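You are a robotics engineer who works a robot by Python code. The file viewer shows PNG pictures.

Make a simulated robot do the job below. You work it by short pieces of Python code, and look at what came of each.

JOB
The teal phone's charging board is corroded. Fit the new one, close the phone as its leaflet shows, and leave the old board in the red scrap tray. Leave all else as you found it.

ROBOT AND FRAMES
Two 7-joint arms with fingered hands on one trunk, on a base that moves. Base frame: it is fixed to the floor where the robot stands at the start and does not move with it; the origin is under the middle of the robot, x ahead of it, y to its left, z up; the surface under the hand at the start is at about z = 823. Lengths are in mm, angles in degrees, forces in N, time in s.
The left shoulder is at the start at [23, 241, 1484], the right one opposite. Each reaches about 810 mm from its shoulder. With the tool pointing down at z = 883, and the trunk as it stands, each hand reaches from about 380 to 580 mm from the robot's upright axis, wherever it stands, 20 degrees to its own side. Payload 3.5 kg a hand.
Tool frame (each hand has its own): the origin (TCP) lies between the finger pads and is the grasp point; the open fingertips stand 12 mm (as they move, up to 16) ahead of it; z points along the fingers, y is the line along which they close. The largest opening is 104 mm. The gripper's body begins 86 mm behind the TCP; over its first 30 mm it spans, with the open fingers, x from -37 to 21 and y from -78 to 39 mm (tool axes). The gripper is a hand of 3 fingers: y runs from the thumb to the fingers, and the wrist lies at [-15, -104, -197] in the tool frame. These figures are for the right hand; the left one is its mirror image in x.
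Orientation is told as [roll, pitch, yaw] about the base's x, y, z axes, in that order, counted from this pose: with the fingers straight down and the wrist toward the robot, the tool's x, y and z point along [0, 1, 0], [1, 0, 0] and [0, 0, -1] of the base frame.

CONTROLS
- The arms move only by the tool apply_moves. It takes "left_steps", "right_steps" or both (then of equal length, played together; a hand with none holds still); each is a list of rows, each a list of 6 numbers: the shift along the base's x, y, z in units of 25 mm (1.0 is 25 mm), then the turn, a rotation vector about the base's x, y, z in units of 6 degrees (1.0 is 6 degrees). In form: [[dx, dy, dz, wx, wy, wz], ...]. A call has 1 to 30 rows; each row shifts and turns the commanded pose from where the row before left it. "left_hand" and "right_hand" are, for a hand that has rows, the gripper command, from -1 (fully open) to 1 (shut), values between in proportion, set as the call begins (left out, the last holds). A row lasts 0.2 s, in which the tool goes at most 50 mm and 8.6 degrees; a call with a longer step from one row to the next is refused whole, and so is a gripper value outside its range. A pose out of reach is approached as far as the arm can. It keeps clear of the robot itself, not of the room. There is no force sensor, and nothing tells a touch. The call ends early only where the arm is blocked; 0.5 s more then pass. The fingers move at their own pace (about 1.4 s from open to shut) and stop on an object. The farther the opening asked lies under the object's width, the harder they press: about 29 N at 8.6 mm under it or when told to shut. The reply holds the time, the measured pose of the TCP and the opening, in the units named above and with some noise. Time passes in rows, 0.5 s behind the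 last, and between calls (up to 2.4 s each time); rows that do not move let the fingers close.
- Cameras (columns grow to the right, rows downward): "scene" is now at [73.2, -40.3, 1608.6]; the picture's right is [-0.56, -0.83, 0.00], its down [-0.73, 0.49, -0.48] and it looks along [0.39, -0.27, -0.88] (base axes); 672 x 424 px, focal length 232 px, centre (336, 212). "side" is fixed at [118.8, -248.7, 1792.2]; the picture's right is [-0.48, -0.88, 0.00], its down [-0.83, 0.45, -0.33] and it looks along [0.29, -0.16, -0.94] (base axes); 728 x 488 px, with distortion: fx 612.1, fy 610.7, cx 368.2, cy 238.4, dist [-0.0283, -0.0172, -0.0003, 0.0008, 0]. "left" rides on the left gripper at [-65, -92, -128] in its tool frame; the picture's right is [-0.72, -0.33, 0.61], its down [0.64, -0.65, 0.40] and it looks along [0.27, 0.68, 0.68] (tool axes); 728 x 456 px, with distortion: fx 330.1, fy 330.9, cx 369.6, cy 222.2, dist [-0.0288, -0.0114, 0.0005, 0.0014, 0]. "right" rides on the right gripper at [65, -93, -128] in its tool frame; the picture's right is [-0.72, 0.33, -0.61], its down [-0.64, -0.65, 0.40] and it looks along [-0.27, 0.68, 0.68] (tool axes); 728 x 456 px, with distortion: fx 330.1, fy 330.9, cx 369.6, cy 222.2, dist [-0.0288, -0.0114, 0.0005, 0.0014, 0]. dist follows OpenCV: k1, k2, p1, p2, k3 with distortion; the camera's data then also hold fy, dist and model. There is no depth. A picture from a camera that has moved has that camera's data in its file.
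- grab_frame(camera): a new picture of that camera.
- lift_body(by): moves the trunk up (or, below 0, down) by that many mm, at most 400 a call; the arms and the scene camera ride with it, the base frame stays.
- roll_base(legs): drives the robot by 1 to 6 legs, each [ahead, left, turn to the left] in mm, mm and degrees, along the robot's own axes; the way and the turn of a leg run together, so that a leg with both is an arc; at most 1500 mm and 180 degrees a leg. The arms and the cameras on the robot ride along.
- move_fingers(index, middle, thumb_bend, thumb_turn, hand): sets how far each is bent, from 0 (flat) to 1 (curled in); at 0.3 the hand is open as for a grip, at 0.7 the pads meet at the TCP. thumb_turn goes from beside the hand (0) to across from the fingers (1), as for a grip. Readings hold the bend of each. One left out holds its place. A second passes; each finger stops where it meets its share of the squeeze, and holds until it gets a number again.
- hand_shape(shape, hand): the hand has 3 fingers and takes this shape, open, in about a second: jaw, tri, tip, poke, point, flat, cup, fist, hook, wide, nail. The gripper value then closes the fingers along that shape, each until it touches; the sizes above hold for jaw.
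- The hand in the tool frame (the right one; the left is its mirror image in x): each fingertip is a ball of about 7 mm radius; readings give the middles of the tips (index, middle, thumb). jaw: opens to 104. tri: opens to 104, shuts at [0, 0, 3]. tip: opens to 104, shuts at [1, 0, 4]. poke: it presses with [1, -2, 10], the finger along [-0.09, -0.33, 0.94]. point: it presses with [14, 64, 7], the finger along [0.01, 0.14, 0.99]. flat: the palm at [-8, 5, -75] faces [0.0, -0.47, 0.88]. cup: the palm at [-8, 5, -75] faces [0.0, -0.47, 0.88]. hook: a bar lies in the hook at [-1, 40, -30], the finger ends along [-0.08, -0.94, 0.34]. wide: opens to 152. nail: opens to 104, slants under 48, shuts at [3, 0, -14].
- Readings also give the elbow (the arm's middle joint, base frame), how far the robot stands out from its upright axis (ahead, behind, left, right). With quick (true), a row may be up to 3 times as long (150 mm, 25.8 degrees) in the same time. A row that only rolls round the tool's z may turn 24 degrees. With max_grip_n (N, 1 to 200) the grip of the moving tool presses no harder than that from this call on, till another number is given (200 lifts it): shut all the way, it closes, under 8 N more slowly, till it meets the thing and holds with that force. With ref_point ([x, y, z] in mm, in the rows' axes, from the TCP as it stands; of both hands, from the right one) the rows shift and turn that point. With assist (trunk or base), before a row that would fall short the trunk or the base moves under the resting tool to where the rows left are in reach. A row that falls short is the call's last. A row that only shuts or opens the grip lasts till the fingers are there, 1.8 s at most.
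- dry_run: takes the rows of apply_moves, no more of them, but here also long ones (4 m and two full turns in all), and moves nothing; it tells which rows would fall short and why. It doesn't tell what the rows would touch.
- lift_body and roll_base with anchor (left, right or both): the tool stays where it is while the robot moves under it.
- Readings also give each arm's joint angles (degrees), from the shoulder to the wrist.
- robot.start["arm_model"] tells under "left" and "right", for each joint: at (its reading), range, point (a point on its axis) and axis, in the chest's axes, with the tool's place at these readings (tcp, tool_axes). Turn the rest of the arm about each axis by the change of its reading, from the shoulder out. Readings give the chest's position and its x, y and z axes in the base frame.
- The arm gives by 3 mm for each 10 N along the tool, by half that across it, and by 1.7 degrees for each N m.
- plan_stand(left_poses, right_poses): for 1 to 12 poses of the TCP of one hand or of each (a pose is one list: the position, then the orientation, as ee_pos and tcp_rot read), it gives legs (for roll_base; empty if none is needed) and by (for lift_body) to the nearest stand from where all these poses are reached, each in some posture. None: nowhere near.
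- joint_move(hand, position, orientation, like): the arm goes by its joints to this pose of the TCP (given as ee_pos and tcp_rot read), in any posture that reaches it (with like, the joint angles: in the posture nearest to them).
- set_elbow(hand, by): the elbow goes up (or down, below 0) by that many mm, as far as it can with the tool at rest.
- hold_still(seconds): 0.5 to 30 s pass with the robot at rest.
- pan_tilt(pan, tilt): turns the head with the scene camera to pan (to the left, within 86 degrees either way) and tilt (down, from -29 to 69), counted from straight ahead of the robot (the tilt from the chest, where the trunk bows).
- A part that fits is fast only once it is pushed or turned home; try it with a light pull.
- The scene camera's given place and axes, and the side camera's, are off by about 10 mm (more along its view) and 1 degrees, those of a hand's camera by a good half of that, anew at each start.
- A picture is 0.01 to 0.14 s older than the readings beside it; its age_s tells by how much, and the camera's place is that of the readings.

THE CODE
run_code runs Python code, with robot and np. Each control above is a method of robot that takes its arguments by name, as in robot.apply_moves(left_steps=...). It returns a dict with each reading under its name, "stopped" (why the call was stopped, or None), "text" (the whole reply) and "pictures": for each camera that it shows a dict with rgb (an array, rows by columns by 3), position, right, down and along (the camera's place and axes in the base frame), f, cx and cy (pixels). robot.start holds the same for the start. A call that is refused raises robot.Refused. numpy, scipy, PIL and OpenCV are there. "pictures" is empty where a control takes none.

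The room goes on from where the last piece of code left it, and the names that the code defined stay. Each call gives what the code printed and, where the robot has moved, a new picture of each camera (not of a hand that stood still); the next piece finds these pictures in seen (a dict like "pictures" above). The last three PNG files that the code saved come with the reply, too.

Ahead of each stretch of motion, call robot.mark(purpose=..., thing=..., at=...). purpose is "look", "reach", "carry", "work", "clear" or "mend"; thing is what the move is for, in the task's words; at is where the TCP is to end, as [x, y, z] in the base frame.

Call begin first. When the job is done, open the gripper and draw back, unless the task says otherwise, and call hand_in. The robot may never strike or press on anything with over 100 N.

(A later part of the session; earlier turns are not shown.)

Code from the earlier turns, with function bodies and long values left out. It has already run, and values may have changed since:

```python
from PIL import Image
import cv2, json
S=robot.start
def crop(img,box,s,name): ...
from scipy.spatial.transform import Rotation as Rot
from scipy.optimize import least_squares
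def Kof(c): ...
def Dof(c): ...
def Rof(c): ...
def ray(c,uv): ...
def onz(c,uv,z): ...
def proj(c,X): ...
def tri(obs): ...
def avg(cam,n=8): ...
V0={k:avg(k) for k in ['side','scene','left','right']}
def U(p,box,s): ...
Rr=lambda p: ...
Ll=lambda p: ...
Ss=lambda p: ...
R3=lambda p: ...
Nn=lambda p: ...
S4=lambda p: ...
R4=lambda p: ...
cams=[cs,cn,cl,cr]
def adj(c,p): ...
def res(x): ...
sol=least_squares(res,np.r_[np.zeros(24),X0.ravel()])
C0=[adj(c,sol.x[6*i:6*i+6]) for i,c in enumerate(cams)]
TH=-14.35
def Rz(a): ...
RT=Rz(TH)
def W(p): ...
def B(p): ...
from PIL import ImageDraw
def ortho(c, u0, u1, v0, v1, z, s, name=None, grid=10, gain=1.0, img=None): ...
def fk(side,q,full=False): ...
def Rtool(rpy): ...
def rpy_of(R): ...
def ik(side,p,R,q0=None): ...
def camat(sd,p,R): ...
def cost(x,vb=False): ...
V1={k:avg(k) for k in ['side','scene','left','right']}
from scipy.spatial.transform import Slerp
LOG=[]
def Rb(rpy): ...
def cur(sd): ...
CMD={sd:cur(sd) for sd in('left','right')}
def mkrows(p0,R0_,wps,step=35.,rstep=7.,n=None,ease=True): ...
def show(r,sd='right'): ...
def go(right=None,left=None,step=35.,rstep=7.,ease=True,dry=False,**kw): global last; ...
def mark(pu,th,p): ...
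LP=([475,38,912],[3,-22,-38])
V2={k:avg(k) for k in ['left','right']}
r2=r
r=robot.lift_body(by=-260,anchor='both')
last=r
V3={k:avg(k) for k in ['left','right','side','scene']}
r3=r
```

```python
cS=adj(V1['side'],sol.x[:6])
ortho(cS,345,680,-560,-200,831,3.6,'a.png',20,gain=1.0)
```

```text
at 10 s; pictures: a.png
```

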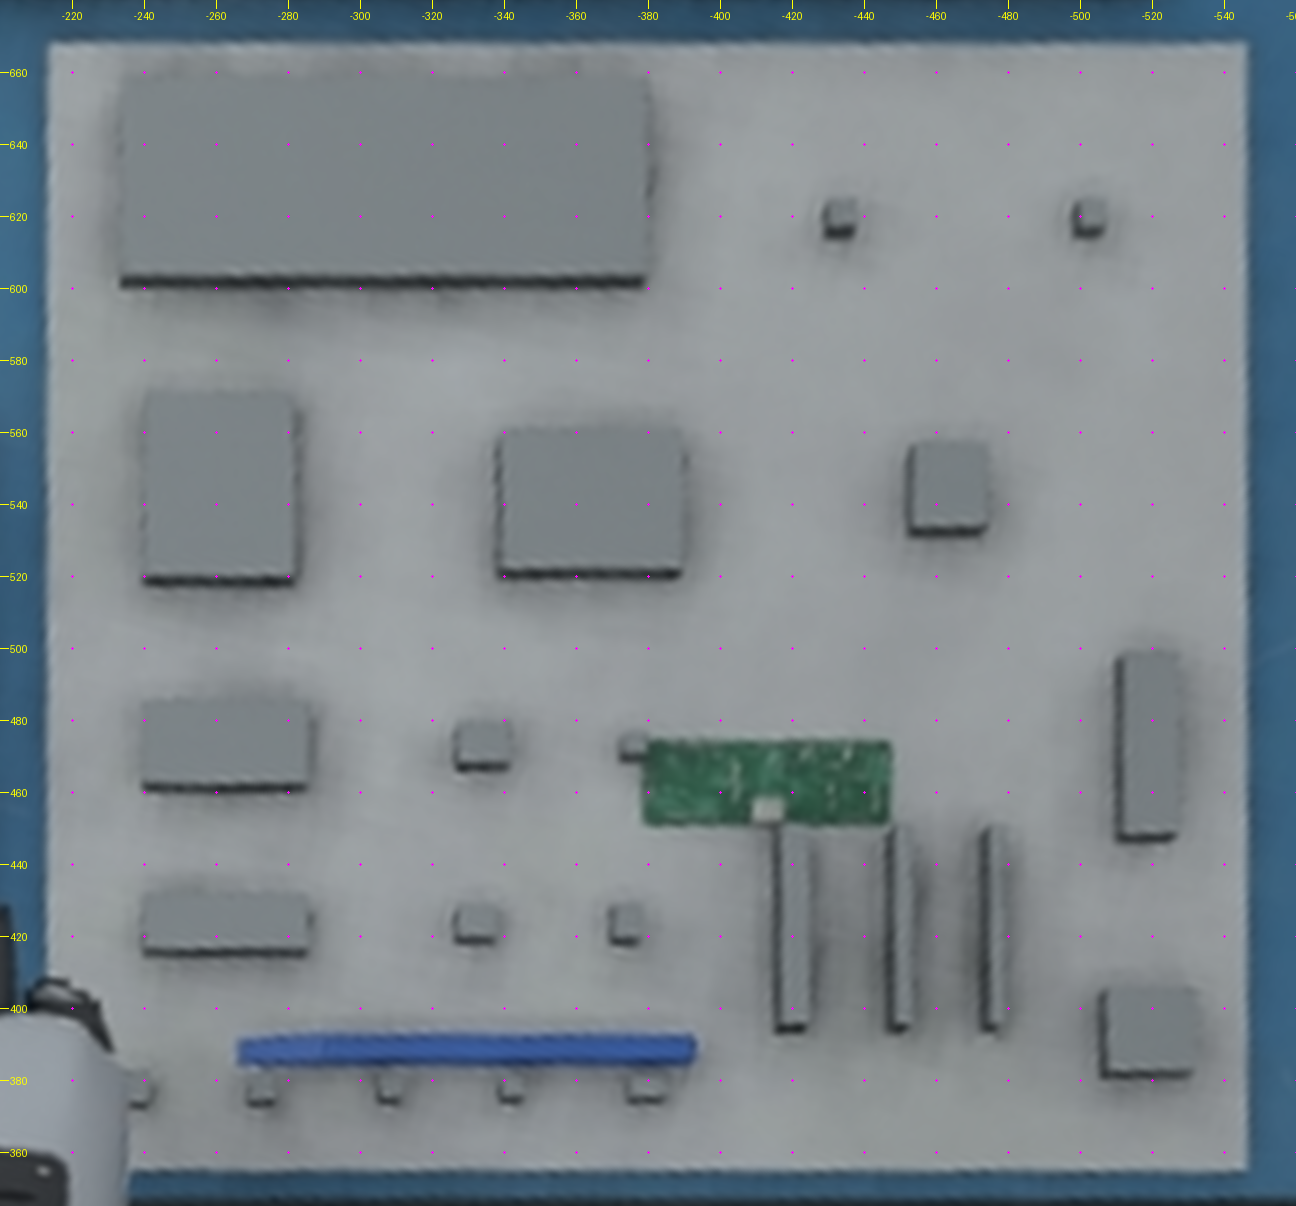

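```python
from scipy.ndimage import map_coordinates, gaussian_filter
BOX={'cov':[604,659,-380,-233,831],'A':[520,571,-282,-239.5,831],'Bq':[522,561,-390,-339,831],'C':[534,557,-475,-454,831],'D':[463,486,-285,-239.5,831],'E':[416.5,432,-285,-239.5,831],
's1':[468.5,480,-341.5,-327.5,831],'s3':[419,428.5,-338,-327.5,831],'s4':[419,428.5,-378,-370.5,831],'f1':[394.5,450,-424,-416,834],'f2':[394.5,450,-452,-447,834],'f3':[394.5,450,-478,-474,834],
'G':[448.5,499,-528,-512.5,831],'H':[382,406,-533,-508,831],'mat':[356,670.5,-548.5,-213.7,824.5]}
def mount(c,p):   # p in the camera's own axes
    d=dict(c); R0_=Rof(c); R=R0_@Rot.from_rotvec(np.radians(p[3:6])).as_matrix()
    d['position']=c['position']+R0_@p[:3]; d['right'],d['down'],d['along']=R.T; return d
MT={}
for i,k in enumerate(['side','scene','left','right']):
    R=Rof(cams[i]); MT[k]=np.r_[R.T@sol.x[6*i:6*i+3],R.T@sol.x[6*i+3:6*i+6]]
def polymask(poly,shape=(456,728)):
    m=np.zeros(shape,np.uint8); cv2.fillPoly(m,[np.array(poly,np.int32)],1); return m>0
MASK={'right':polymask([(365,195),(440,135),(480,115),(728,150),(728,456),(655,456),(520,290),(430,345),(365,395),(310,415),(287,395),(315,335),(375,290),(405,235),(385,232)]),
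'left':polymask([(368,205),(290,155),(240,130),(0,175),(0,456),(80,456),(165,340),(300,415),(400,456),(455,456),(450,405),(400,365),(345,325),(305,255),(345,245)])}
VIEWS=[('left',V0['left'],MASK['left']),('right',V0['right'],MASK['right']),('left',V1['left'],MASK['left']),('right',V1['right'],MASK['right']),('left',V3['left'],MASK['left']),('right',V3['right'],MASK['right']),
('side',V1['side'],polymask([(295,280),(350,290),(440,400),(440,488),(200,488)],(488,728)))]
def boxedges(b):
    u0,u1,v0,v1,z=b
    return [((u0,v0,z),(u0,v1,z),(-1,0,0)),((u1,v0,z),(u1,v1,z),(1,0,0)),((u0,v0,z),(u1,v0,z),(0,-1,0)),((u0,v1,z),(u1,v1,z),(0,1,0))]
def gray(c):
    if 'g' not in c: c['g']=c['fl'].mean(2) if 'fl' in c else c['rgb'].astype(np.float32).mean(2)
    return c['g']
def findedge(img,uv,nrm,tan,Rg,pol,thr=2.5):
    s=np.arange(-Rg-1,Rg+1.01,.25)
    pr=np.mean([map_coordinates(img,[uv[1]+s*nrm[1]+k*tan[1],uv[0]+s*nrm[0]+k*tan[0]],order=3,prefilter=False,mode='nearest') for k in(-1.5,-.75,0,.75,1.5)],0)
    g=np.gradient(pr,.25); g=np.abs(g) if pol==0 else g*pol
    i=4+np.argmax(g[4:-4])
    if i<=4 or i>=len(s)-5 or g[i]<thr: return None
    d=.5*(g[i-1]-g[i+1])/(g[i-1]-2*g[i]+g[i+1]); return s[i]+d*.25,g[i]
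def measure(Rg):
    ob=[]
    for vi,(k,c0,m) in enumerate(VIEWS):
        c=mount(c0,MT[k]); img=gray(c0); cb=B(c['position']); H,Wd=img.shape
        for n,b in BOX.items():
            for ei,(a,e,o) in enumerate(boxedges(b)):
                a,e,o=map(lambda t:np.array(t,float),(a,e,o)); L=np.linalg.norm(e-a)
                for t in (np.linspace(.2,.8,int(np.clip(L/8,2,6))) if n!='mat' else np.linspace(.03,.97,25)):
                    X=a+(e-a)*t
                    if (W(X)-c['position'])@c['along']<50: continue
                    q=proj(c,W([X,X+(e-a)/L,X+o,X-[0,0,b[4]-824.5]])); uv=q[0]
                    if not(8<uv[0]<Wd-8 and 8<uv[1]<H-8) or m[int(uv[1]),int(uv[0])]: continue
                    if np.linalg.norm(q[1]-q[0])*L<7: continue
                    tan=(q[1]-q[0])/np.linalg.norm(q[1]-q[0]); nr=np.array([-tan[1],tan[0]]); nr*=np.sign(nr@(q[2]-q[0]))
                    sw_=nr@(q[3]-q[0])
                    if n=='mat': pol=-1; w=1
                    elif sw_>2.5: pol=-1; w=1
                    elif sw_<-.7: pol=1; w=.5
                    else: continue
                    f=findedge(img,uv,nr,tan,Rg,pol)
                    if f: ob.append((vi,n,ei,t,uv+nr*f[0],nr,w))
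    return ob
def calib(ob,freeTH=True):
    global TH,RT
    ks=['side','left','right']; bn=list(BOX)
    vi=np.array([o[0] for o in ob]); bi=np.array([bn.index(o[1]) for o in ob]); ei=np.array([o[2] for o in ob]); t=np.array([o[3] for o in ob]); uv=np.array([o[4] for o in ob]); nr=np.array([o[5] for o in ob]); w=np.array([o[6] for o in ob])
    b0=np.array([BOX[n] for n in bn],float); nv=len(VIEWS)
    def f(x):
        b=x[19:19+b0.size].reshape(-1,5)[bi]; dv=x[19+b0.size:].reshape(nv,6)
        u=np.where(ei==0,b[:,0],np.where(ei==1,b[:,1],b[:,0]+t*(b[:,1]-b[:,0]))); v=np.where(ei==2,b[:,2],np.where(ei==3,b[:,3],b[:,2]+t*(b[:,3]-b[:,2])))
        X=np.c_[u,v,b[:,4]]@Rz(x[18]).T; r=np.zeros(len(ob))
        for j,(k,c0,m) in enumerate(VIEWS):
            s=vi==j
            if s.any(): i=ks.index(k); r[s]=((proj(mount(c0,x[6*i:6*i+6]+dv[j]),X[s])-uv[s])*nr[s]).sum(1)*w[s]/.3
        r=np.sign(r)*np.sqrt(np.log1p(r*r/2)*2)
        return np.r_[r,x[:3]/10,x[3:6]/1,x[6:9]/5,x[9:12]/.6,x[12:15]/5,x[15:18]/.6,(x[19:19+b0.size]-b0.ravel())/3,(dv/[.1,.1,.1,.02,.02,.02]).ravel()]
    s=least_squares(f,np.r_[MT['side'],MT['left'],MT['right'],TH,b0.ravel(),np.zeros(nv*6)],max_nfev=25)
    for i,k in enumerate(ks): MT[k]=s.x[6*i:6*i+6]
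    for n,b in zip(bn,s.x[19:19+b0.size].reshape(-1,5)): BOX[n]=list(b)
    TH=s.x[18]; RT=Rz(TH)
    cov=np.linalg.inv(s.jac.T@s.jac); rr=s.fun[:len(ob)]
    print(len(ob),'rms',[round(float(np.median(np.abs(rr[vi==j])))*.3,2) for j in range(nv)],'TH',TH); return s,np.sqrt(np.diag(cov))
for Rg in(7,5,3,2,1.5):
    ob=measure(Rg); s,sd_=calib(ob)
for k in MT: print(k,MT[k])
print(sd_[:19]); print(s.x[-6*len(VIEWS):].reshape(-1,6))
for n in BOX: print(n,np.array(BOX[n]))
def overlay(c,segs,box,s,name,gain=1.0,pts=()):
    src=c.get('fl',c['rgb']).astype(np.float32)[box[1]:box[3],box[0]:box[2]]
    o=cv2.resize(src,None,fx=s,fy=s,interpolation=cv2.INTER_LANCZOS4); o=np.clip(255*(np.clip(o,0,255)/255)**(1/gain),0,255).astype(np.uint8)
    im=Image.fromarray(o); d=ImageDraw.Draw(im)
    for sg in segs:
        q=(proj(c,W(np.linspace(sg[0],sg[1],6)))-box[:2]+.5)*s; d.line([tuple(a) for a in q],fill=(255,0,255),width=1)
    for p in pts:
        q=(proj(c,W(p))-box[:2]+.5)*s; d.line([(q[0]-5,q[1]),(q[0]+5,q[1])],fill=(255,255,0)); d.line([(q[0],q[1]-5),(q[0],q[1]+5)],fill=(255,255,0))
    im.save(name)
allsegs=[e[:2] for b in BOX.values() for e in boxedges(b)]
overlay(mount(V3['right'],MT['right']),allsegs,(80,80,480,456),3,'a.png')
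```

```text
923 rms [0.07, 0.07, 0.07, 0.05, 0.12, 0.07, 0.08] TH -14.766921513558142
923 rms [0.05, 0.06, 0.06, 0.05, 0.11, 0.07, 0.06] TH -14.811614917523983
852 rms [0.04, 0.07, 0.05, 0.05, 0.09, 0.07, 0.06] TH -14.844720657541425
791 rms [0.04, 0.07, 0.05, 0.05, 0.08, 0.07, 0.05] TH -14.85160833314612
729 rms [0.04, 0.06, 0.05, 0.05, 0.06, 0.07, 0.05] TH -14.888411019264865
side [ 2.77  0.84  1.56 -0.53  0.76  0.14]
scene [ 1.8  -4.19 -2.55  0.27  0.43  0.49]
left [ 6.2  -1.68 11.76  0.07 -0.03 -0.02]
right [-2.43  9.57 -3.84  0.12  0.48  0.6 ]
[2.79 2.42 1.21 0.13 0.15 0.06 0.68 0.46 0.58 0.05 0.06 0.04 0.56 0.59 0.53 0.05 0.06 0.04 0.04]
[[-0.02  0.05  0.05 -0.01 -0.01  0.01]
 [-0.07 -0.11  0.02  0.03 -0.02  0.01]
 [-0.01  0.02 -0.05 -0.   -0.   -0.02]
 [-0.02 -0.   -0.01 -0.01 -0.01  0.01]
 [ 0.03 -0.08 -0.    0.01  0.02  0.01]
 [ 0.09  0.12 -0.02 -0.02  0.02 -0.02]
 [ 0.    0.    0.   -0.    0.    0.  ]]
cov [ 606.92  662.61 -381.69 -234.09  828.16]
A [ 522.74  574.51 -282.68 -240.43  828.31]
Bq [ 524.71  564.31 -391.32 -339.93  828.4 ]
C [ 536.65  560.9  -476.36 -454.58  827.48]
D [ 464.84  488.66 -286.66 -240.56  828.36]
E [ 418.7   434.78 -285.02 -240.65  828.32]
s1 [ 470.76  482.46 -342.86 -328.65  828.45]
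s3 [ 422.07  431.24 -339.21 -327.23  828.7 ]
s4 [ 421.84  431.65 -379.55 -371.76  828.18]
f1 [ 397.31  450.39 -425.44 -417.33  832.16]
f2 [ 394.53  450.01 -451.89 -452.55  826.94]
f3 [ 394.61  449.97 -477.95 -477.95  828.12]
G [ 452.01  502.8  -529.94 -514.21  827.38]
H [ 382.01  409.43 -534.85 -509.86  826.94]
mat [ 359.02  675.95 -550.69 -213.79  819.19]
at 10 s; pictures: a.png
```

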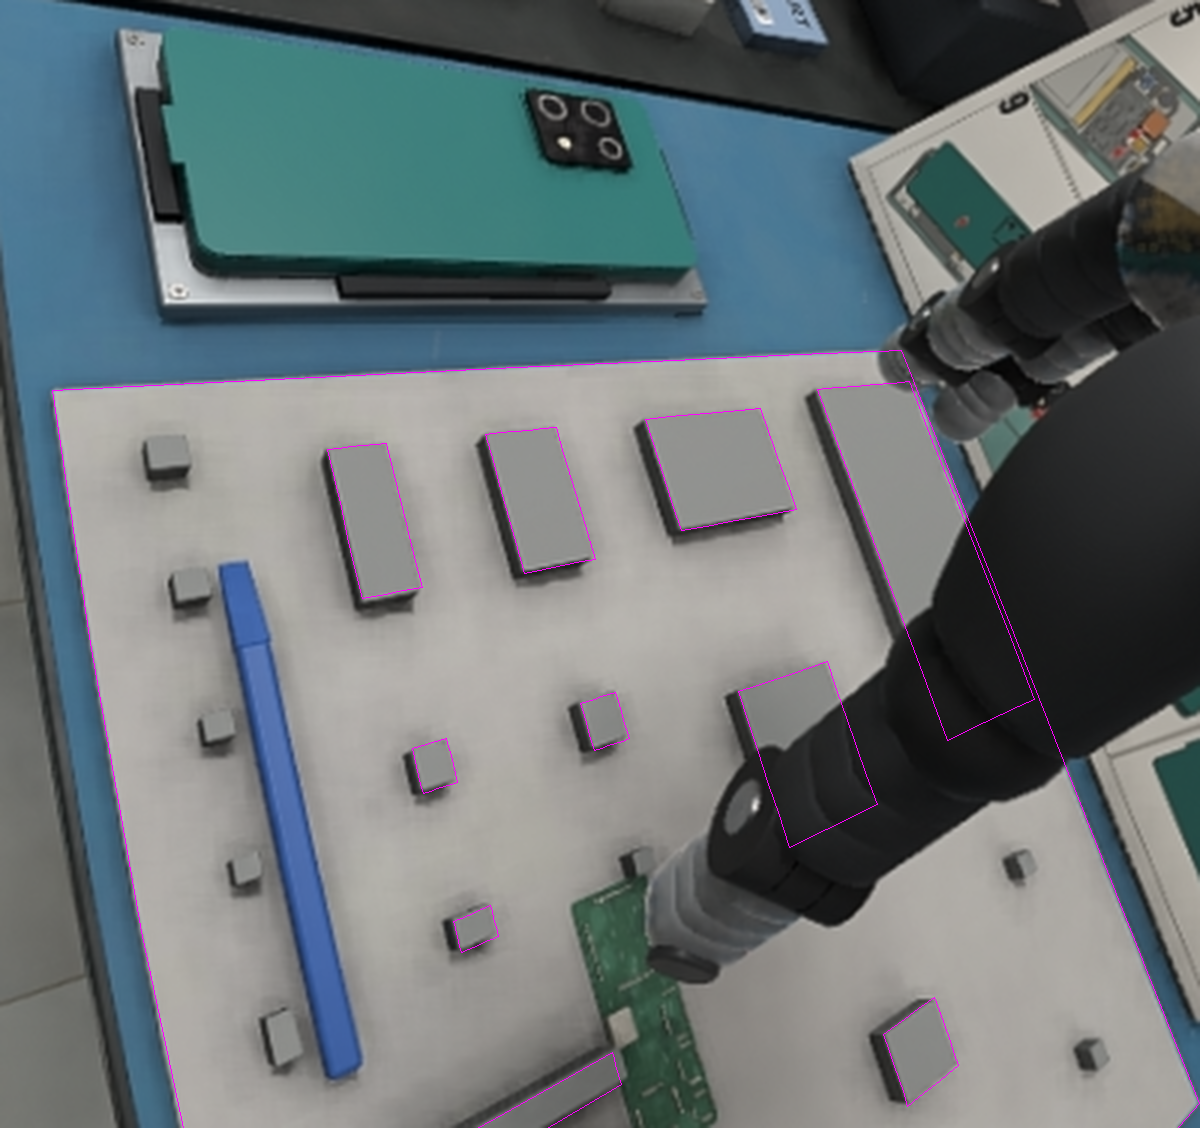

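```python
MN={'right':np.array([65,-93,-128.5]),'left':np.array([-65,-92.3,-128.5])}
RC={'right':np.array([[-0.7197, 0.3273, -0.6123], [-0.641, -0.652, 0.405], [-0.2666, 0.684, 0.679]]).T,'left':np.array([[-0.7187, -0.327, 0.6137], [0.6411, -0.6534, 0.4026], [0.2693, 0.6827, 0.6792]]).T}
for sd in RC:
    ms=[Rtool(rr[sd+'_tcp_rot']).T@Rof(V[sd]) for V,rr in((V0,S),(V2,r2),(V3,r3))]+[RC[sd]]
    RC[sd]=Rot.from_matrix(ms).mean().as_matrix(); print(sd,RC[sd].T.round(4).tolist(), RC[sd]@MT[sd][:3])
def toolcam(sd,c0,p=None):
    c=dict(c0); c['position']=MN[sd]; c['right'],c['down'],c['along']=RC[sd].T
    return mount(c,MT[sd] if p is None else p)
def tipsview(sd,c0,tips,box,s,gain=1.5):
    src=c0['fl'][box[1]:box[3],box[0]:box[2]]; o=cv2.resize(src,None,fx=s,fy=s,interpolation=cv2.INTER_LANCZOS4); o=np.clip(255*(np.clip(o,0,255)/255)**(1/gain),0,255).astype(np.uint8)
    im=Image.fromarray(o); d=ImageDraw.Draw(im)
    for p,col in((np.zeros(6),(0,255,0)),(None,(255,0,255))):
        c=toolcam(sd,c0,p)
        for t in tips:
            t=np.array(t); dd=t-c['position']; dd/=np.linalg.norm(dd); a=np.cross(dd,[0,0,1]); a/=np.linalg.norm(a); b=np.cross(dd,a); th=np.linspace(0,2*np.pi,40)[:,None]
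            q=(proj(c,t+7*(a*np.cos(th)+b*np.sin(th)))-box[:2]+.5)*s; d.line([tuple(x) for x in q],fill=col)
    return im
def hcat(ims,name):
    w=sum(i.width for i in ims); h=max(i.height for i in ims); o=Image.new('RGB',(w,h)); x=0
    for i in ims: o.paste(i,(x,0)); x+=i.width
    o.save(name)
hcat([tipsview('right',V1['right'],r3['right_fingertips'],b,7) for b in((360,160,450,250),(275,335,365,425))],'a.png')
hcat([tipsview('left',V1['left'],r3['left_fingertips'],b,7) for b in((280,165,370,255),(375,366,465,456))],'b.png')
```

```text
right [[-0.7197, 0.3262, -0.6129], [-0.6406, -0.6522, 0.4052], [-0.2675, 0.6843, 0.6784]] [-3.36 -9.66  2.76]
left [[-0.7189, -0.3262, 0.6138], [0.6408, -0.6532, 0.4033], [0.2694, 0.6833, 0.6787]] [-2.36  7.11 11.1 ]
at 10 s; pictures: a.png, b.png
```

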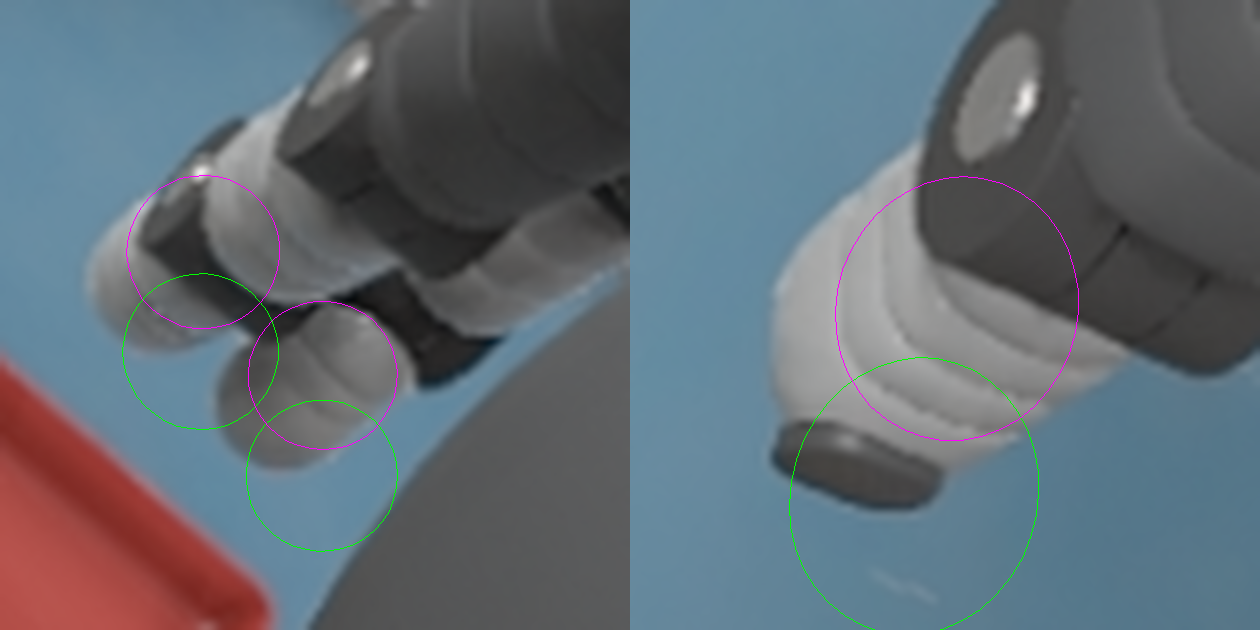

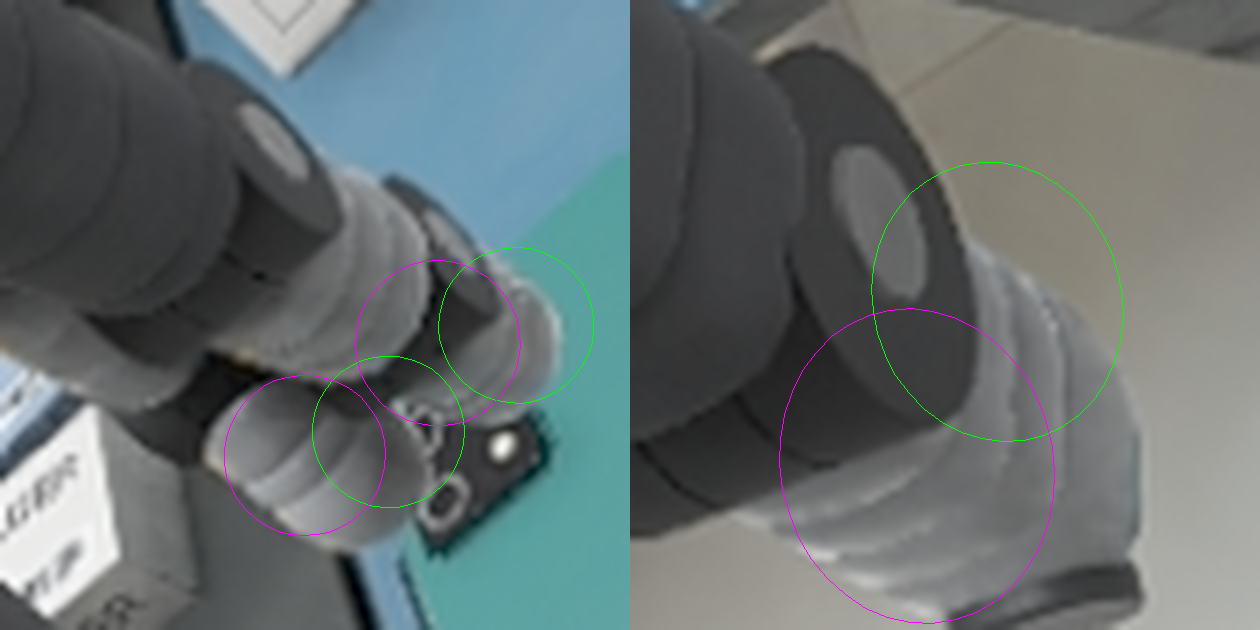

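```python
TIPOB=[('right',r3['right_fingertips'][0],U((160,277),(360,160),7),.7),('right',r3['right_fingertips'][1],U((292,394),(360,160),7),.7),('right',r3['right_fingertips'][2],U((265,365),(275,335),7),3),
('left',r3['left_fingertips'][0],U((487,347),(280,165),7),.7),('left',r3['left_fingertips'][1],U((350,473),(280,165),7),.7),('left',r3['left_fingertips'][2],U((385,525),(375,366),7),3)]
DV={}
def calib(ob,sv=(.3,.05)):
    global TH,RT
    ks=['side','left','right']; bn=list(BOX)
    vi=np.array([o[0] for o in ob]); bi=np.array([bn.index(o[1]) for o in ob]); ei=np.array([o[2] for o in ob]); t=np.array([o[3] for o in ob]); uv=np.array([o[4] for o in ob]); nr=np.array([o[5] for o in ob]); w=np.array([o[6] for o in ob])
    b0=np.array([BOX[n] for n in bn],float); nv=len(VIEWS)
    def f(x):
        b=x[19:19+b0.size].reshape(-1,5)[bi]; dv=x[19+b0.size:].reshape(nv,6)
        u=np.where(ei==0,b[:,0],np.where(ei==1,b[:,1],b[:,0]+t*(b[:,1]-b[:,0]))); v=np.where(ei==2,b[:,2],np.where(ei==3,b[:,3],b[:,2]+t*(b[:,3]-b[:,2])))
        X=np.c_[u,v,b[:,4]]@Rz(x[18]).T; r=np.zeros(len(ob))
        for j,(k,c0,m) in enumerate(VIEWS):
            s=vi==j
            if s.any(): i=ks.index(k); r[s]=((proj(mount(c0,x[6*i:6*i+6]+dv[j]),X[s])-uv[s])*nr[s]).sum(1)*w[s]/.3
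        r=np.sign(r)*np.sqrt(np.log1p(r*r/2)*2)
        tp=[(proj(toolcam(sd,V0[sd],x[6*ks.index(sd):6*ks.index(sd)+6]),tt)-q)/sg for sd,tt,q,sg in TIPOB]
        return np.r_[r,np.ravel(tp),x[:3]/10,x[3:6]/1,x[6:9]/5,x[9:12]/.6,x[12:15]/5,x[15:18]/.6,(x[19:19+b0.size]-b0.ravel())/8,(dv/([sv[0]]*3+[sv[1]]*3)).ravel()]
    s=least_squares(f,np.r_[MT['side'],MT['left'],MT['right'],TH,b0.ravel(),np.zeros(nv*6)],max_nfev=25)
    for i,k in enumerate(ks): MT[k]=s.x[6*i:6*i+6]
    for n,b in zip(bn,s.x[19:19+b0.size].reshape(-1,5)): BOX[n]=list(b)
    for j in range(nv): DV[j]=s.x[19+b0.size+6*j:][:6]
    TH=s.x[18]; RT=Rz(TH)
    cov=np.linalg.inv(s.jac.T@s.jac); rr=s.fun[:len(ob)]
    print(len(ob),'med',[round(float(np.median(np.abs(rr[vi==j])))*.3,2) for j in range(nv)],'TH',TH,'tips',s.fun[len(ob):len(ob)+12]); return s,np.sqrt(np.diag(cov))
def measure(Rg):
    ob=[]
    for vi,(k,c0,m) in enumerate(VIEWS):
        c=mount(c0,MT[k]+DV.get(vi,0)); img=gray(c0); H,Wd=img.shape
        for n,b in BOX.items():
            for ei,(a,e,o) in enumerate(boxedges(b)):
                if (vi,n) in SKIP or (vi,n,ei) in SKIP: continue
                a,e,o=map(lambda t:np.array(t,float),(a,e,o)); L=np.linalg.norm(e-a)
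                for t in (np.linspace(.2,.8,int(np.clip(L/8,2,6))) if n!='mat' else np.linspace(.03,.97,25)):
                    X=a+(e-a)*t
                    if (W(X)-c['position'])@c['along']<50: continue
                    q=proj(c,W([X,X+(e-a)/L,X+o,X-[0,0,HT.get(n,8)]])); uv=q[0]
                    if not(8<uv[0]<Wd-8 and 8<uv[1]<H-8) or m[int(uv[1]),int(uv[0])]: continue
                    if np.linalg.norm(q[1]-q[0])*L<7: continue
                    tan=(q[1]-q[0])/np.linalg.norm(q[1]-q[0]); nr=np.array([-tan[1],tan[0]]); nr*=np.sign(nr@(q[2]-q[0]))
                    sw_=nr@(q[3]-q[0])
                    if n=='mat': pol=-1; w=1
                    elif sw_>2.5: pol=-1; w=1
                    elif sw_<-.7: pol=1; w=.5
                    else: continue
                    f=findedge(img,uv,nr,tan,Rg,pol)
                    if f: ob.append((vi,n,ei,t,uv+nr*f[0],nr,w))
    return ob
SKIP=set(); HT={'f1':12,'f2':12,'f3':12}
BOX['f2']=[397.3,452,-453.5,-449,832.2]; BOX['f3']=[397.3,452,-480,-476.5,832.2]; BOX['f1'][1]=452; BOX['H']=[385,409.4,-534.8,-509.8,828]
for Rg in(3,3,2,1.5):
    ob=measure(Rg); s,sd_=calib(ob)
for k in MT: print(k,MT[k])
print(sd_[:19]); print(s.x[-6*len(VIEWS):].reshape(-1,6))
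for n in BOX: print(n,np.array(BOX[n]))
```

```text
968 med [0.03, 0.06, 0.05, 0.07, 0.07, 0.06, 0.08] TH -14.85906406495013 tips [ 2.06  0.63 -0.51  1.55  0.79 -1.56 -0.88  1.77 -0.22 -1.23 -1.38 -2.59]
961 med [0.03, 0.06, 0.05, 0.07, 0.07, 0.06, 0.08] TH -14.873842589104912 tips [ 2.04  0.64 -0.53  1.55  0.81 -1.55 -0.77  1.85 -0.12 -1.15 -1.31 -2.54]
965 med [0.03, 0.06, 0.05, 0.06, 0.07, 0.06, 0.08] TH -14.876878360929881 tips [ 2.03  0.61 -0.53  1.52  0.8  -1.56 -0.75  1.84 -0.1  -1.16 -1.3  -2.54]
955 med [0.03, 0.06, 0.05, 0.06, 0.07, 0.06, 0.07] TH -14.888176428146295 tips [ 2.02  0.56 -0.55  1.46  0.81 -1.58 -0.73  1.88 -0.06 -1.12 -1.3  -2.58]
side [-0.98  0.33 -2.8  -0.43  0.89  0.12]
scene [ 1.8  -4.19 -2.55  0.27  0.43  0.49]
left [ 2.26 -2.59 10.86  0.12  0.01 -0.05]
right [ 0.64  7.23 -5.68  0.12  0.46  0.63]
[2.74 2.36 1.18 0.14 0.16 0.09 0.36 0.34 0.61 0.06 0.07 0.05 0.35 0.33 0.54 0.06 0.06 0.06 0.06]
[[ 0.04 -0.03 -0.03 -0.    0.01 -0.  ]
 [-0.36 -0.5  -0.06  0.06 -0.03  0.  ]
 [ 0.28  0.06 -0.56  0.01  0.02 -0.07]
 [-0.25  0.   -0.01 -0.02 -0.03  0.03]
 [-0.03 -0.    0.47 -0.01  0.    0.07]
 [ 0.27  0.24 -0.01 -0.01  0.03 -0.03]
 [-0.    0.   -0.   -0.    0.    0.  ]]
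cov [ 608.04  664.35 -380.44 -232.96  831.6 ]
A [ 524.15  576.2  -281.71 -239.37  831.57]
Bq [ 526.25  565.97 -390.41 -339.17  831.62]
C [ 538.12  562.05 -475.61 -454.29  831.44]
D [ 466.24  490.14 -285.8  -239.37  831.63]
E [ 420.18  436.16 -284.66 -239.39  831.62]
s1 [ 472.21  484.06 -341.93 -327.61  831.53]
s3 [ 423.47  432.74 -338.35 -326.72  831.71]
s4 [ 423.26  433.08 -378.64 -370.97  831.39]
f1 [ 398.67  454.09 -424.88 -416.73  835.21]
f2 [ 397.85  452.03 -453.84 -446.88  837.43]
f3 [ 397.56  451.77 -482.78 -478.23  830.19]
G [ 452.68  503.91 -530.4  -513.22  831.13]
H [ 384.97  410.47 -534.73 -508.94  830.78]
mat [ 360.22  677.92 -550.39 -212.67  822.36]
at 10 s; pictures: none, as the robot has not moved
```

```python
def cal(k,c): return mount(c,MT[k])
L3=mount(V3['left'],MT['left']+DV[4]); R3c=mount(V3['right'],MT['right']+DV[5]); R0c=mount(V0['right'],MT['right']+DV[1]); L0=mount(V0['left'],MT['left']+DV[0]); L1=mount(V1['left'],MT['left']+DV[2]); R1=mount(V1['right'],MT['right']+DV[3])
def zoom(c,ctr,half,s,gain=1.0,name=None,pts=(),segs=()):
    if len(ctr)==3: ctr=proj(c,W(ctr))
    hx,hy=(half,half) if np.ndim(half)==0 else half
    x0=int(round(ctr[0]-hx)); y0=int(round(ctr[1]-hy))
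    src=c.get('fl',c['rgb']).astype(np.float32)
    M=np.array([[1/s,0,x0-.5+.5/s],[0,1/s,y0-.5+.5/s]])
    o=cv2.warpAffine(src,M,(int(2*hx*s),int(2*hy*s)),flags=cv2.INTER_LANCZOS4|cv2.WARP_INVERSE_MAP)
    o=np.clip(255*(np.clip(o,0,255)/255)**(1/gain),0,255).astype(np.uint8); im=Image.fromarray(o); d=ImageDraw.Draw(im)
    for x in range(x0-x0%10+10,x0+2*hx,10): X=(x-x0+.5)*s; d.line([(X,0),(X,6)],fill=(255,255,0)); d.text((X-8,7),str(x),fill=(255,255,0))
    for y in range(y0-y0%10+10,y0+2*hy,10): Y=(y-y0+.5)*s; d.line([(0,Y),(6,Y)],fill=(255,255,0)); d.text((8,Y-5),str(y),fill=(255,255,0))
    for sg in segs:
        q=(proj(c,W(np.linspace(sg[0],sg[1],6)))-[x0,y0]+.5)*s; d.line([tuple(a) for a in q],fill=(255,0,255),width=1)
    for p in pts:
        q=(proj(c,W(p))-[x0,y0]+.5)*s; d.line([(q[0]-5,q[1]),(q[0]+5,q[1])],fill=(255,255,0)); d.line([(q[0],q[1]-5),(q[0],q[1]+5)],fill=(255,255,0))
    print('origin',(x0,y0),'s',s,end='; ')
    if name: im.save(name)
    return im
hcat([zoom(L3,(695,125),(33,55),9,1.8),zoom(R3c,(140,135),(33,55),9,1.8)],'a.png')
hcat([zoom(L0,(640,160),(45,35),8,1.8),zoom(L1,(400,305),(35,35),8,1.8)],'b.png')
```

```text
origin (662, 70) s 9; origin (107, 80) s 9; origin (595, 125) s 8; origin (365, 270) s 8;
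at 10 s; pictures: a.png, b.png
```

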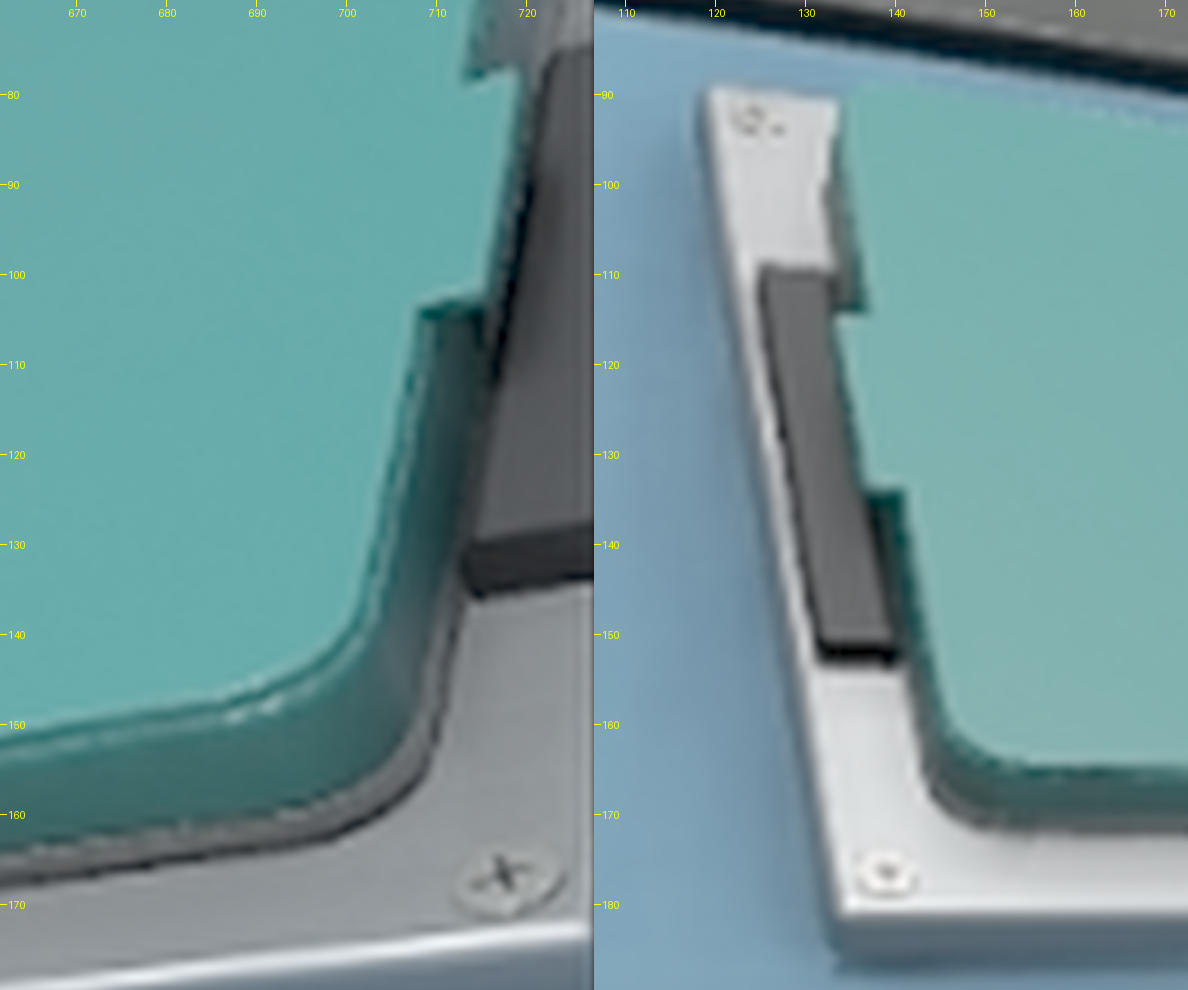

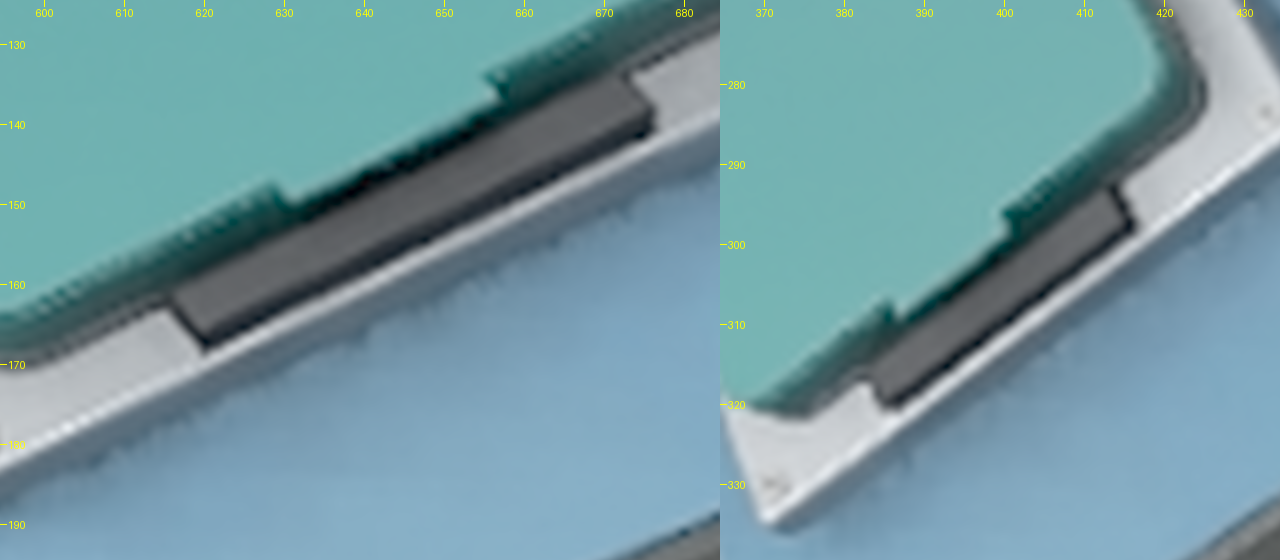

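```python
def T3(n,*o):
    X,e=tri([(c,np.array(uv,float)) for c,uv in o]); print(n,B(X),[a.tolist() for a in e]); return B(X)
T3('tabL in',(L3,(708.2,103.2)),(R3c,(136.8,114.2)),(L0,(628.8,147)),(L1,(385.3,306.8)))
T3('tabR in',(L3,(713,78.5)),(R3c,(141,133.8)),(L0,(655,133.7)),(L1,(399.3,296)))
T3('tabL out',(L3,(715,102.3)),(R3c,(133,114.3)),(L0,(630.7,150.2)),(L1,(386.7,309.6)))
T3('tabR out',(L3,(719.3,77)),(R3c,(136.5,134)),(L0,(657,137)),(L1,(400.6,298.6)))
T3('screwNL',(L3,(717.5,166.8)),(R3c,(123.8,92.8)),(L1,(371.3,330.2)))
T3('bar L out top',(R3c,(125.2,109.3)),(L0,(619.8,165.8)),(L1,(385.7,319)))
T3('bar R out top',(R3c,(131.5,150.7)),(L0,(675.8,138.3)),(L1,(415.7,296.3)))
T3('bar L in top',(L3,(713,130.2)),(R3c,(132.5,109.5)),(L0,(615.8,160.5)))
print(B(onz(L3,(715,136.2),828)))
hcat([ortho(R0c,380,575,-200,-85,840.5,4,None,10,1.3),ortho(L0,380,575,-200,-85,840.5,4,None,10,1.3),ortho(L3,380,575,-200,-85,840.5,4,None,10,1.3)],'a.png')
hcat([ortho(R3c,365,410,-410,-255,828,4,None,10,1.3),ortho(L1,365,410,-410,-255,828,4,None,10,1.3)],'b.png')
```

```text
tabL in [ 396.03 -132.24  841.11] [[-0.1, -0.1], [0.3, -0.0], [0.1, 0.0], [0.1, 0.2]]
tabR in [ 396.2  -152.42  841.03] [[-0.7, 0.1], [-0.2, -0.2], [0.1, -0.0], [0.2, 0.1]]
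tabL out [ 393.06 -132.11  840.4 ] [[0.3, 0.3], [0.0, -0.1], [0.2, -0.2], [-0.0, -0.0]]
tabR out [ 393.1  -152.32  840.54] [[0.1, 0.6], [-0.0, -0.5], [0.4, -0.4], [0.2, 0.0]]
screwNL [391.49 -98.32 827.77] [[0.6, -0.1], [0.4, -0.1], [0.1, 0.1]]
bar L out top [ 389.68 -121.17  831.46] [[0.4, 0.7], [0.4, -0.4], [-0.6, 0.7]]
bar R out top [ 389.39 -164.32  831.79] [[0.7, 0.4], [0.5, -0.3], [-0.3, 0.7]]
bar L in top [ 395.03 -120.57  832.44] [[-0.3, -0.3], [0.1, 0.0], [-0.0, 0.3]]
[ 395.15 -120.34  828.  ]
at 10 s; pictures: a.png, b.png
```

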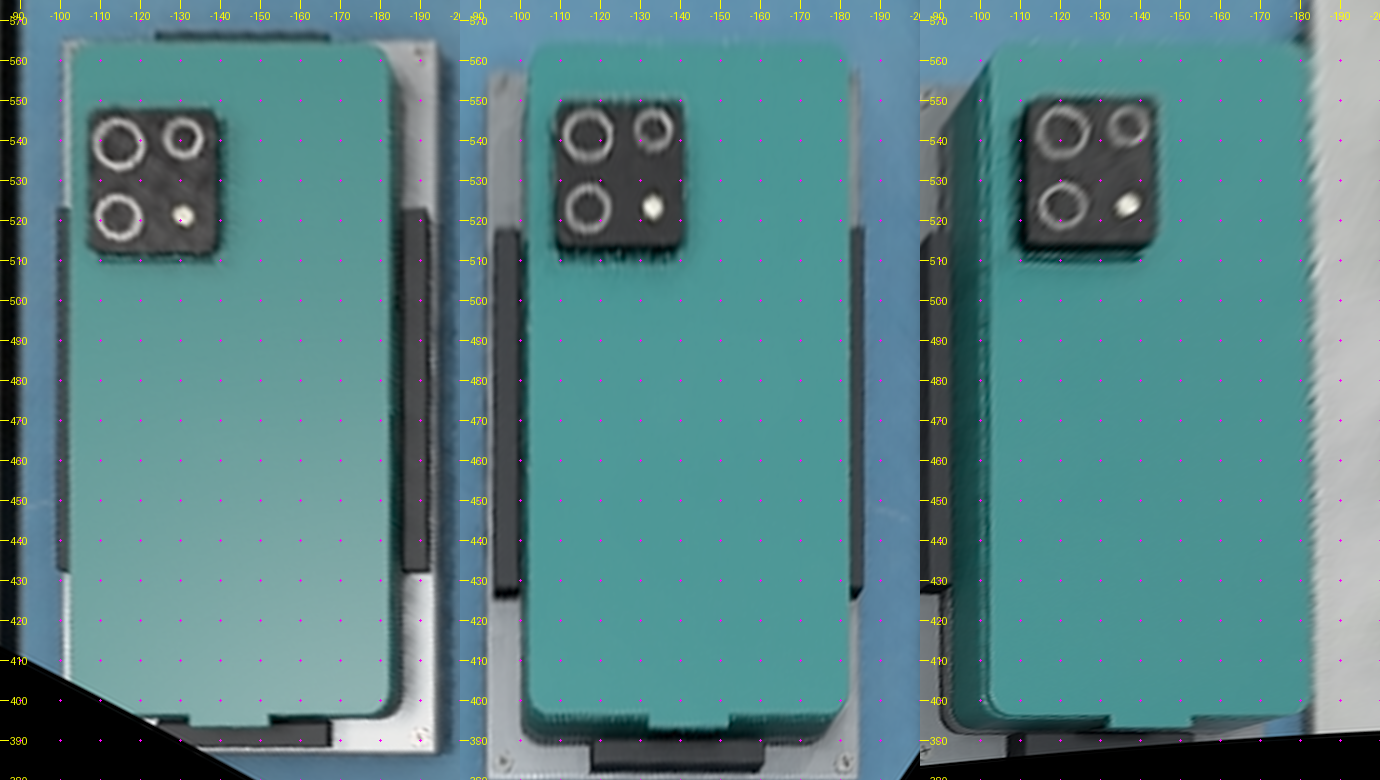

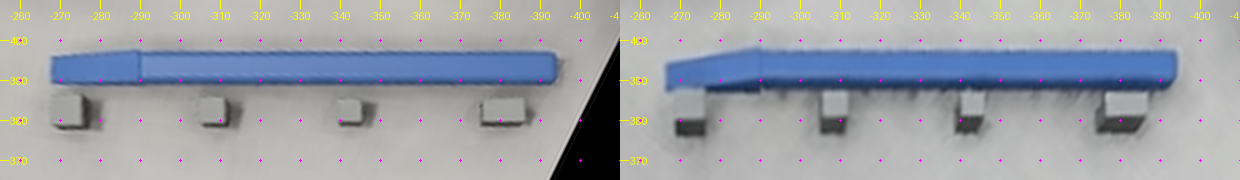

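```python
def truepose(sd,c):
    R=Rof(c)@RC[sd].T; return c['position']-R@MN[sd],R
def sync(sd,c): CMD[sd]=truepose(sd,c)
def bp(sd,c):
    p,R=truepose(sd,c); return B(p),rpy_of(RT.T@R)
def camfor(sd,p,rpy):
    R=Rb(rpy); c=dict(V0[sd]); c['position']=W(p)+R@MN[sd]; c['right'],c['down'],c['along']=(R@RC[sd]).T; return cal(sd,c)
print(bp('left',V3['left']),bp('right',V3['right']))
LP=([452,32,912],[3,-22,-40])
print(proj(camfor('left',*LP),W([[385,-100,835],[385,-185,835],[375,-143,845],[564,-102,840],[564,-182,840],[405,-143,880]])))
sync('left',V3['left']); sync('right',V3['right'])
def gv(w): return float(1-2*w/104)
mark('reach','back cover',[482,-142.3,872])
r=go(right=[([478,-180,915],[0,0,82]),([482,-142.3,872],[0,0,90])],left=[LP],right_hand=gv(94))
def look(n=6,cams=('right','left')):
    V={k:avg(k,n) for k in cams}
    for k in cams:
        if k in('right','left'): print(k,'true',*bp(k,V[k]))
    return V
V4=look()
```

```text
(array([474.83,  40.46, 913.75]), array([  2.7 , -22.07, -37.19])) (array([ 452.86, -334.75,  984.81]), array([ 0.01,  0.11, 40.57]))
[[656.86 166.68]
 [676.64  67.21]
 [682.63  92.92]
 [433.41 199.99]
 [464.9  141.4 ]
 [596.74  67.59]]
right t 12.2 bench [ 482.13 -143.03  872.6 ] [ 0.1  -0.3  89.99] w 94.5 tips [[5.5, 49.7, 4.9], [-10.7, 53.1, 3.7], [0.6, -55.2, 3.0]] bend [0.35, 0.34, 0.35, 0.98] stop None []
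left t 12.2 bench [452.43  32.12 912.2 ] [  3.4  -22.   -40.21] w 103.8 tips [[-6.0, 58.0, 3.7], [10.3, 59.3, 3.8], [0.4, -59.4, 2.3]] bend [0.3, 0.3, 0.3, 0.97] stop None []
right true [ 481.61 -144.99  872.44] [ 0.18 -0.27 89.92]
left true [451.82  31.42 912.07] [  3.31 -22.02 -40.18]
at 12 s; pictures: scene, right, left, side
```

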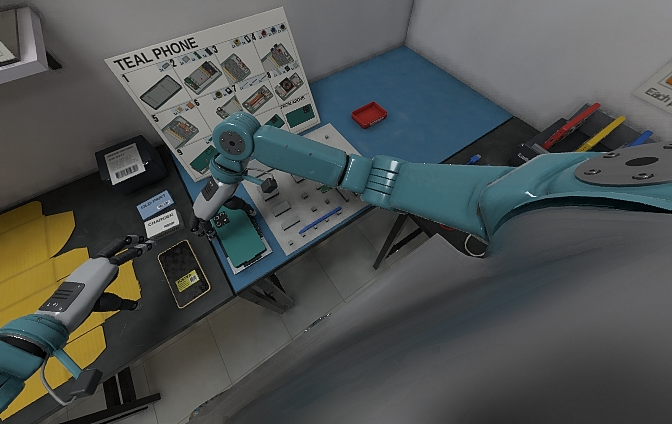

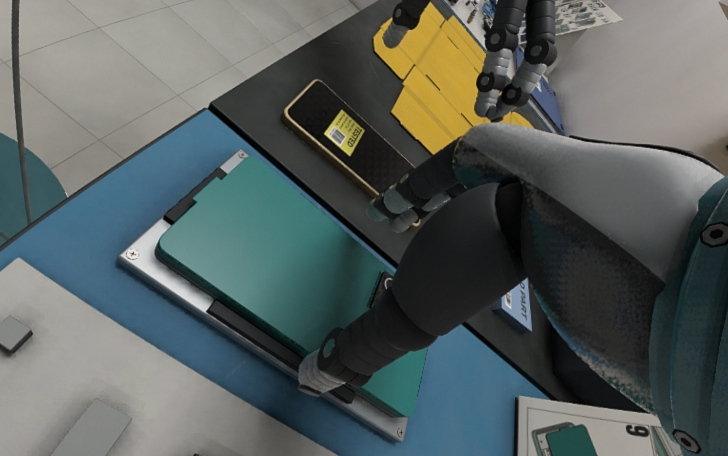

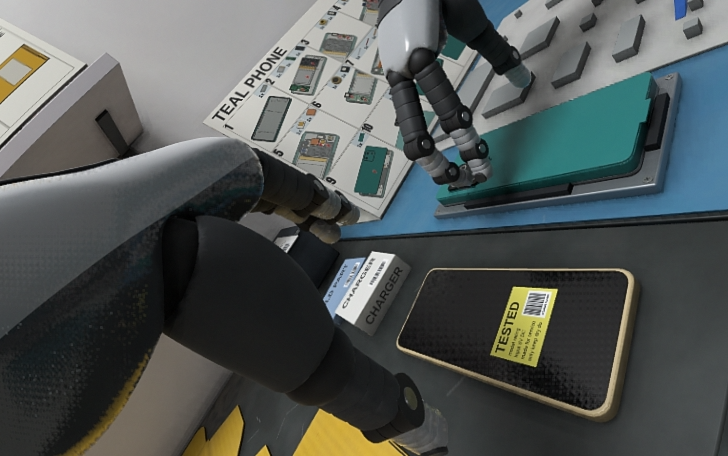

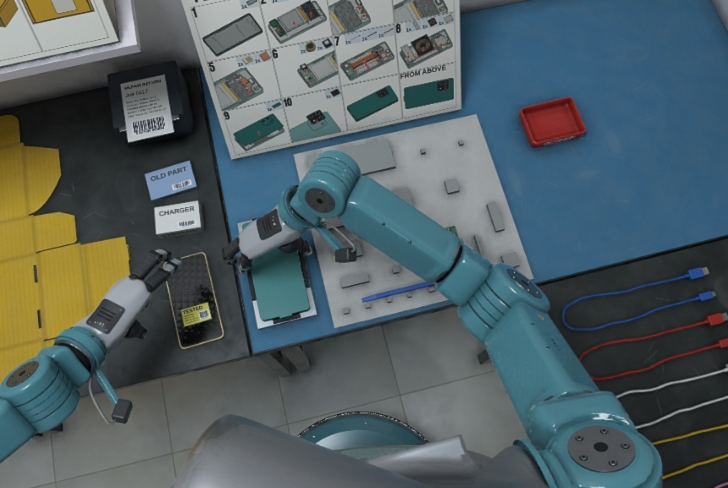

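```python
PHB=[396.1,564,-182.3,-102.3,840.7]
allsegs=[e[:2] for b in list(BOX.values())+[PHB] for e in boxedges(b)]
def tipsW(sd,c,r=None):
    p,R=truepose(sd,c); return B(np.array((r or last)[sd+'_fingertips'])@R.T+p)
tp=tipsW('right',V4['right']); print(tp)
zoom(cal('right',V4['right']),(220,300),(220,156),3,1.4,'a.png',pts=list(tp)+[[391.49,-98.32,827.77]],segs=allsegs)
zoom(cal('left',V4['left']),(550,125),(160,105),4,1.6,'b.png',pts=list(tp)+[[391.49,-98.32,827.77]],segs=allsegs)
print(seen['right']['position'],V4['right']['position'],seen['right']['age_s'])
```

```text
[[ 476.17  -95.26  867.78]
 [ 492.37  -91.89  868.95]
 [ 480.92 -200.18  869.18]]
origin (0, 144) s 3; origin (390, 20) s 4; [ 341.6 -337.6 1000.7] [ 341.6 -337.6 1000.7] 0.032
at 12 s; pictures: a.png, b.png
```

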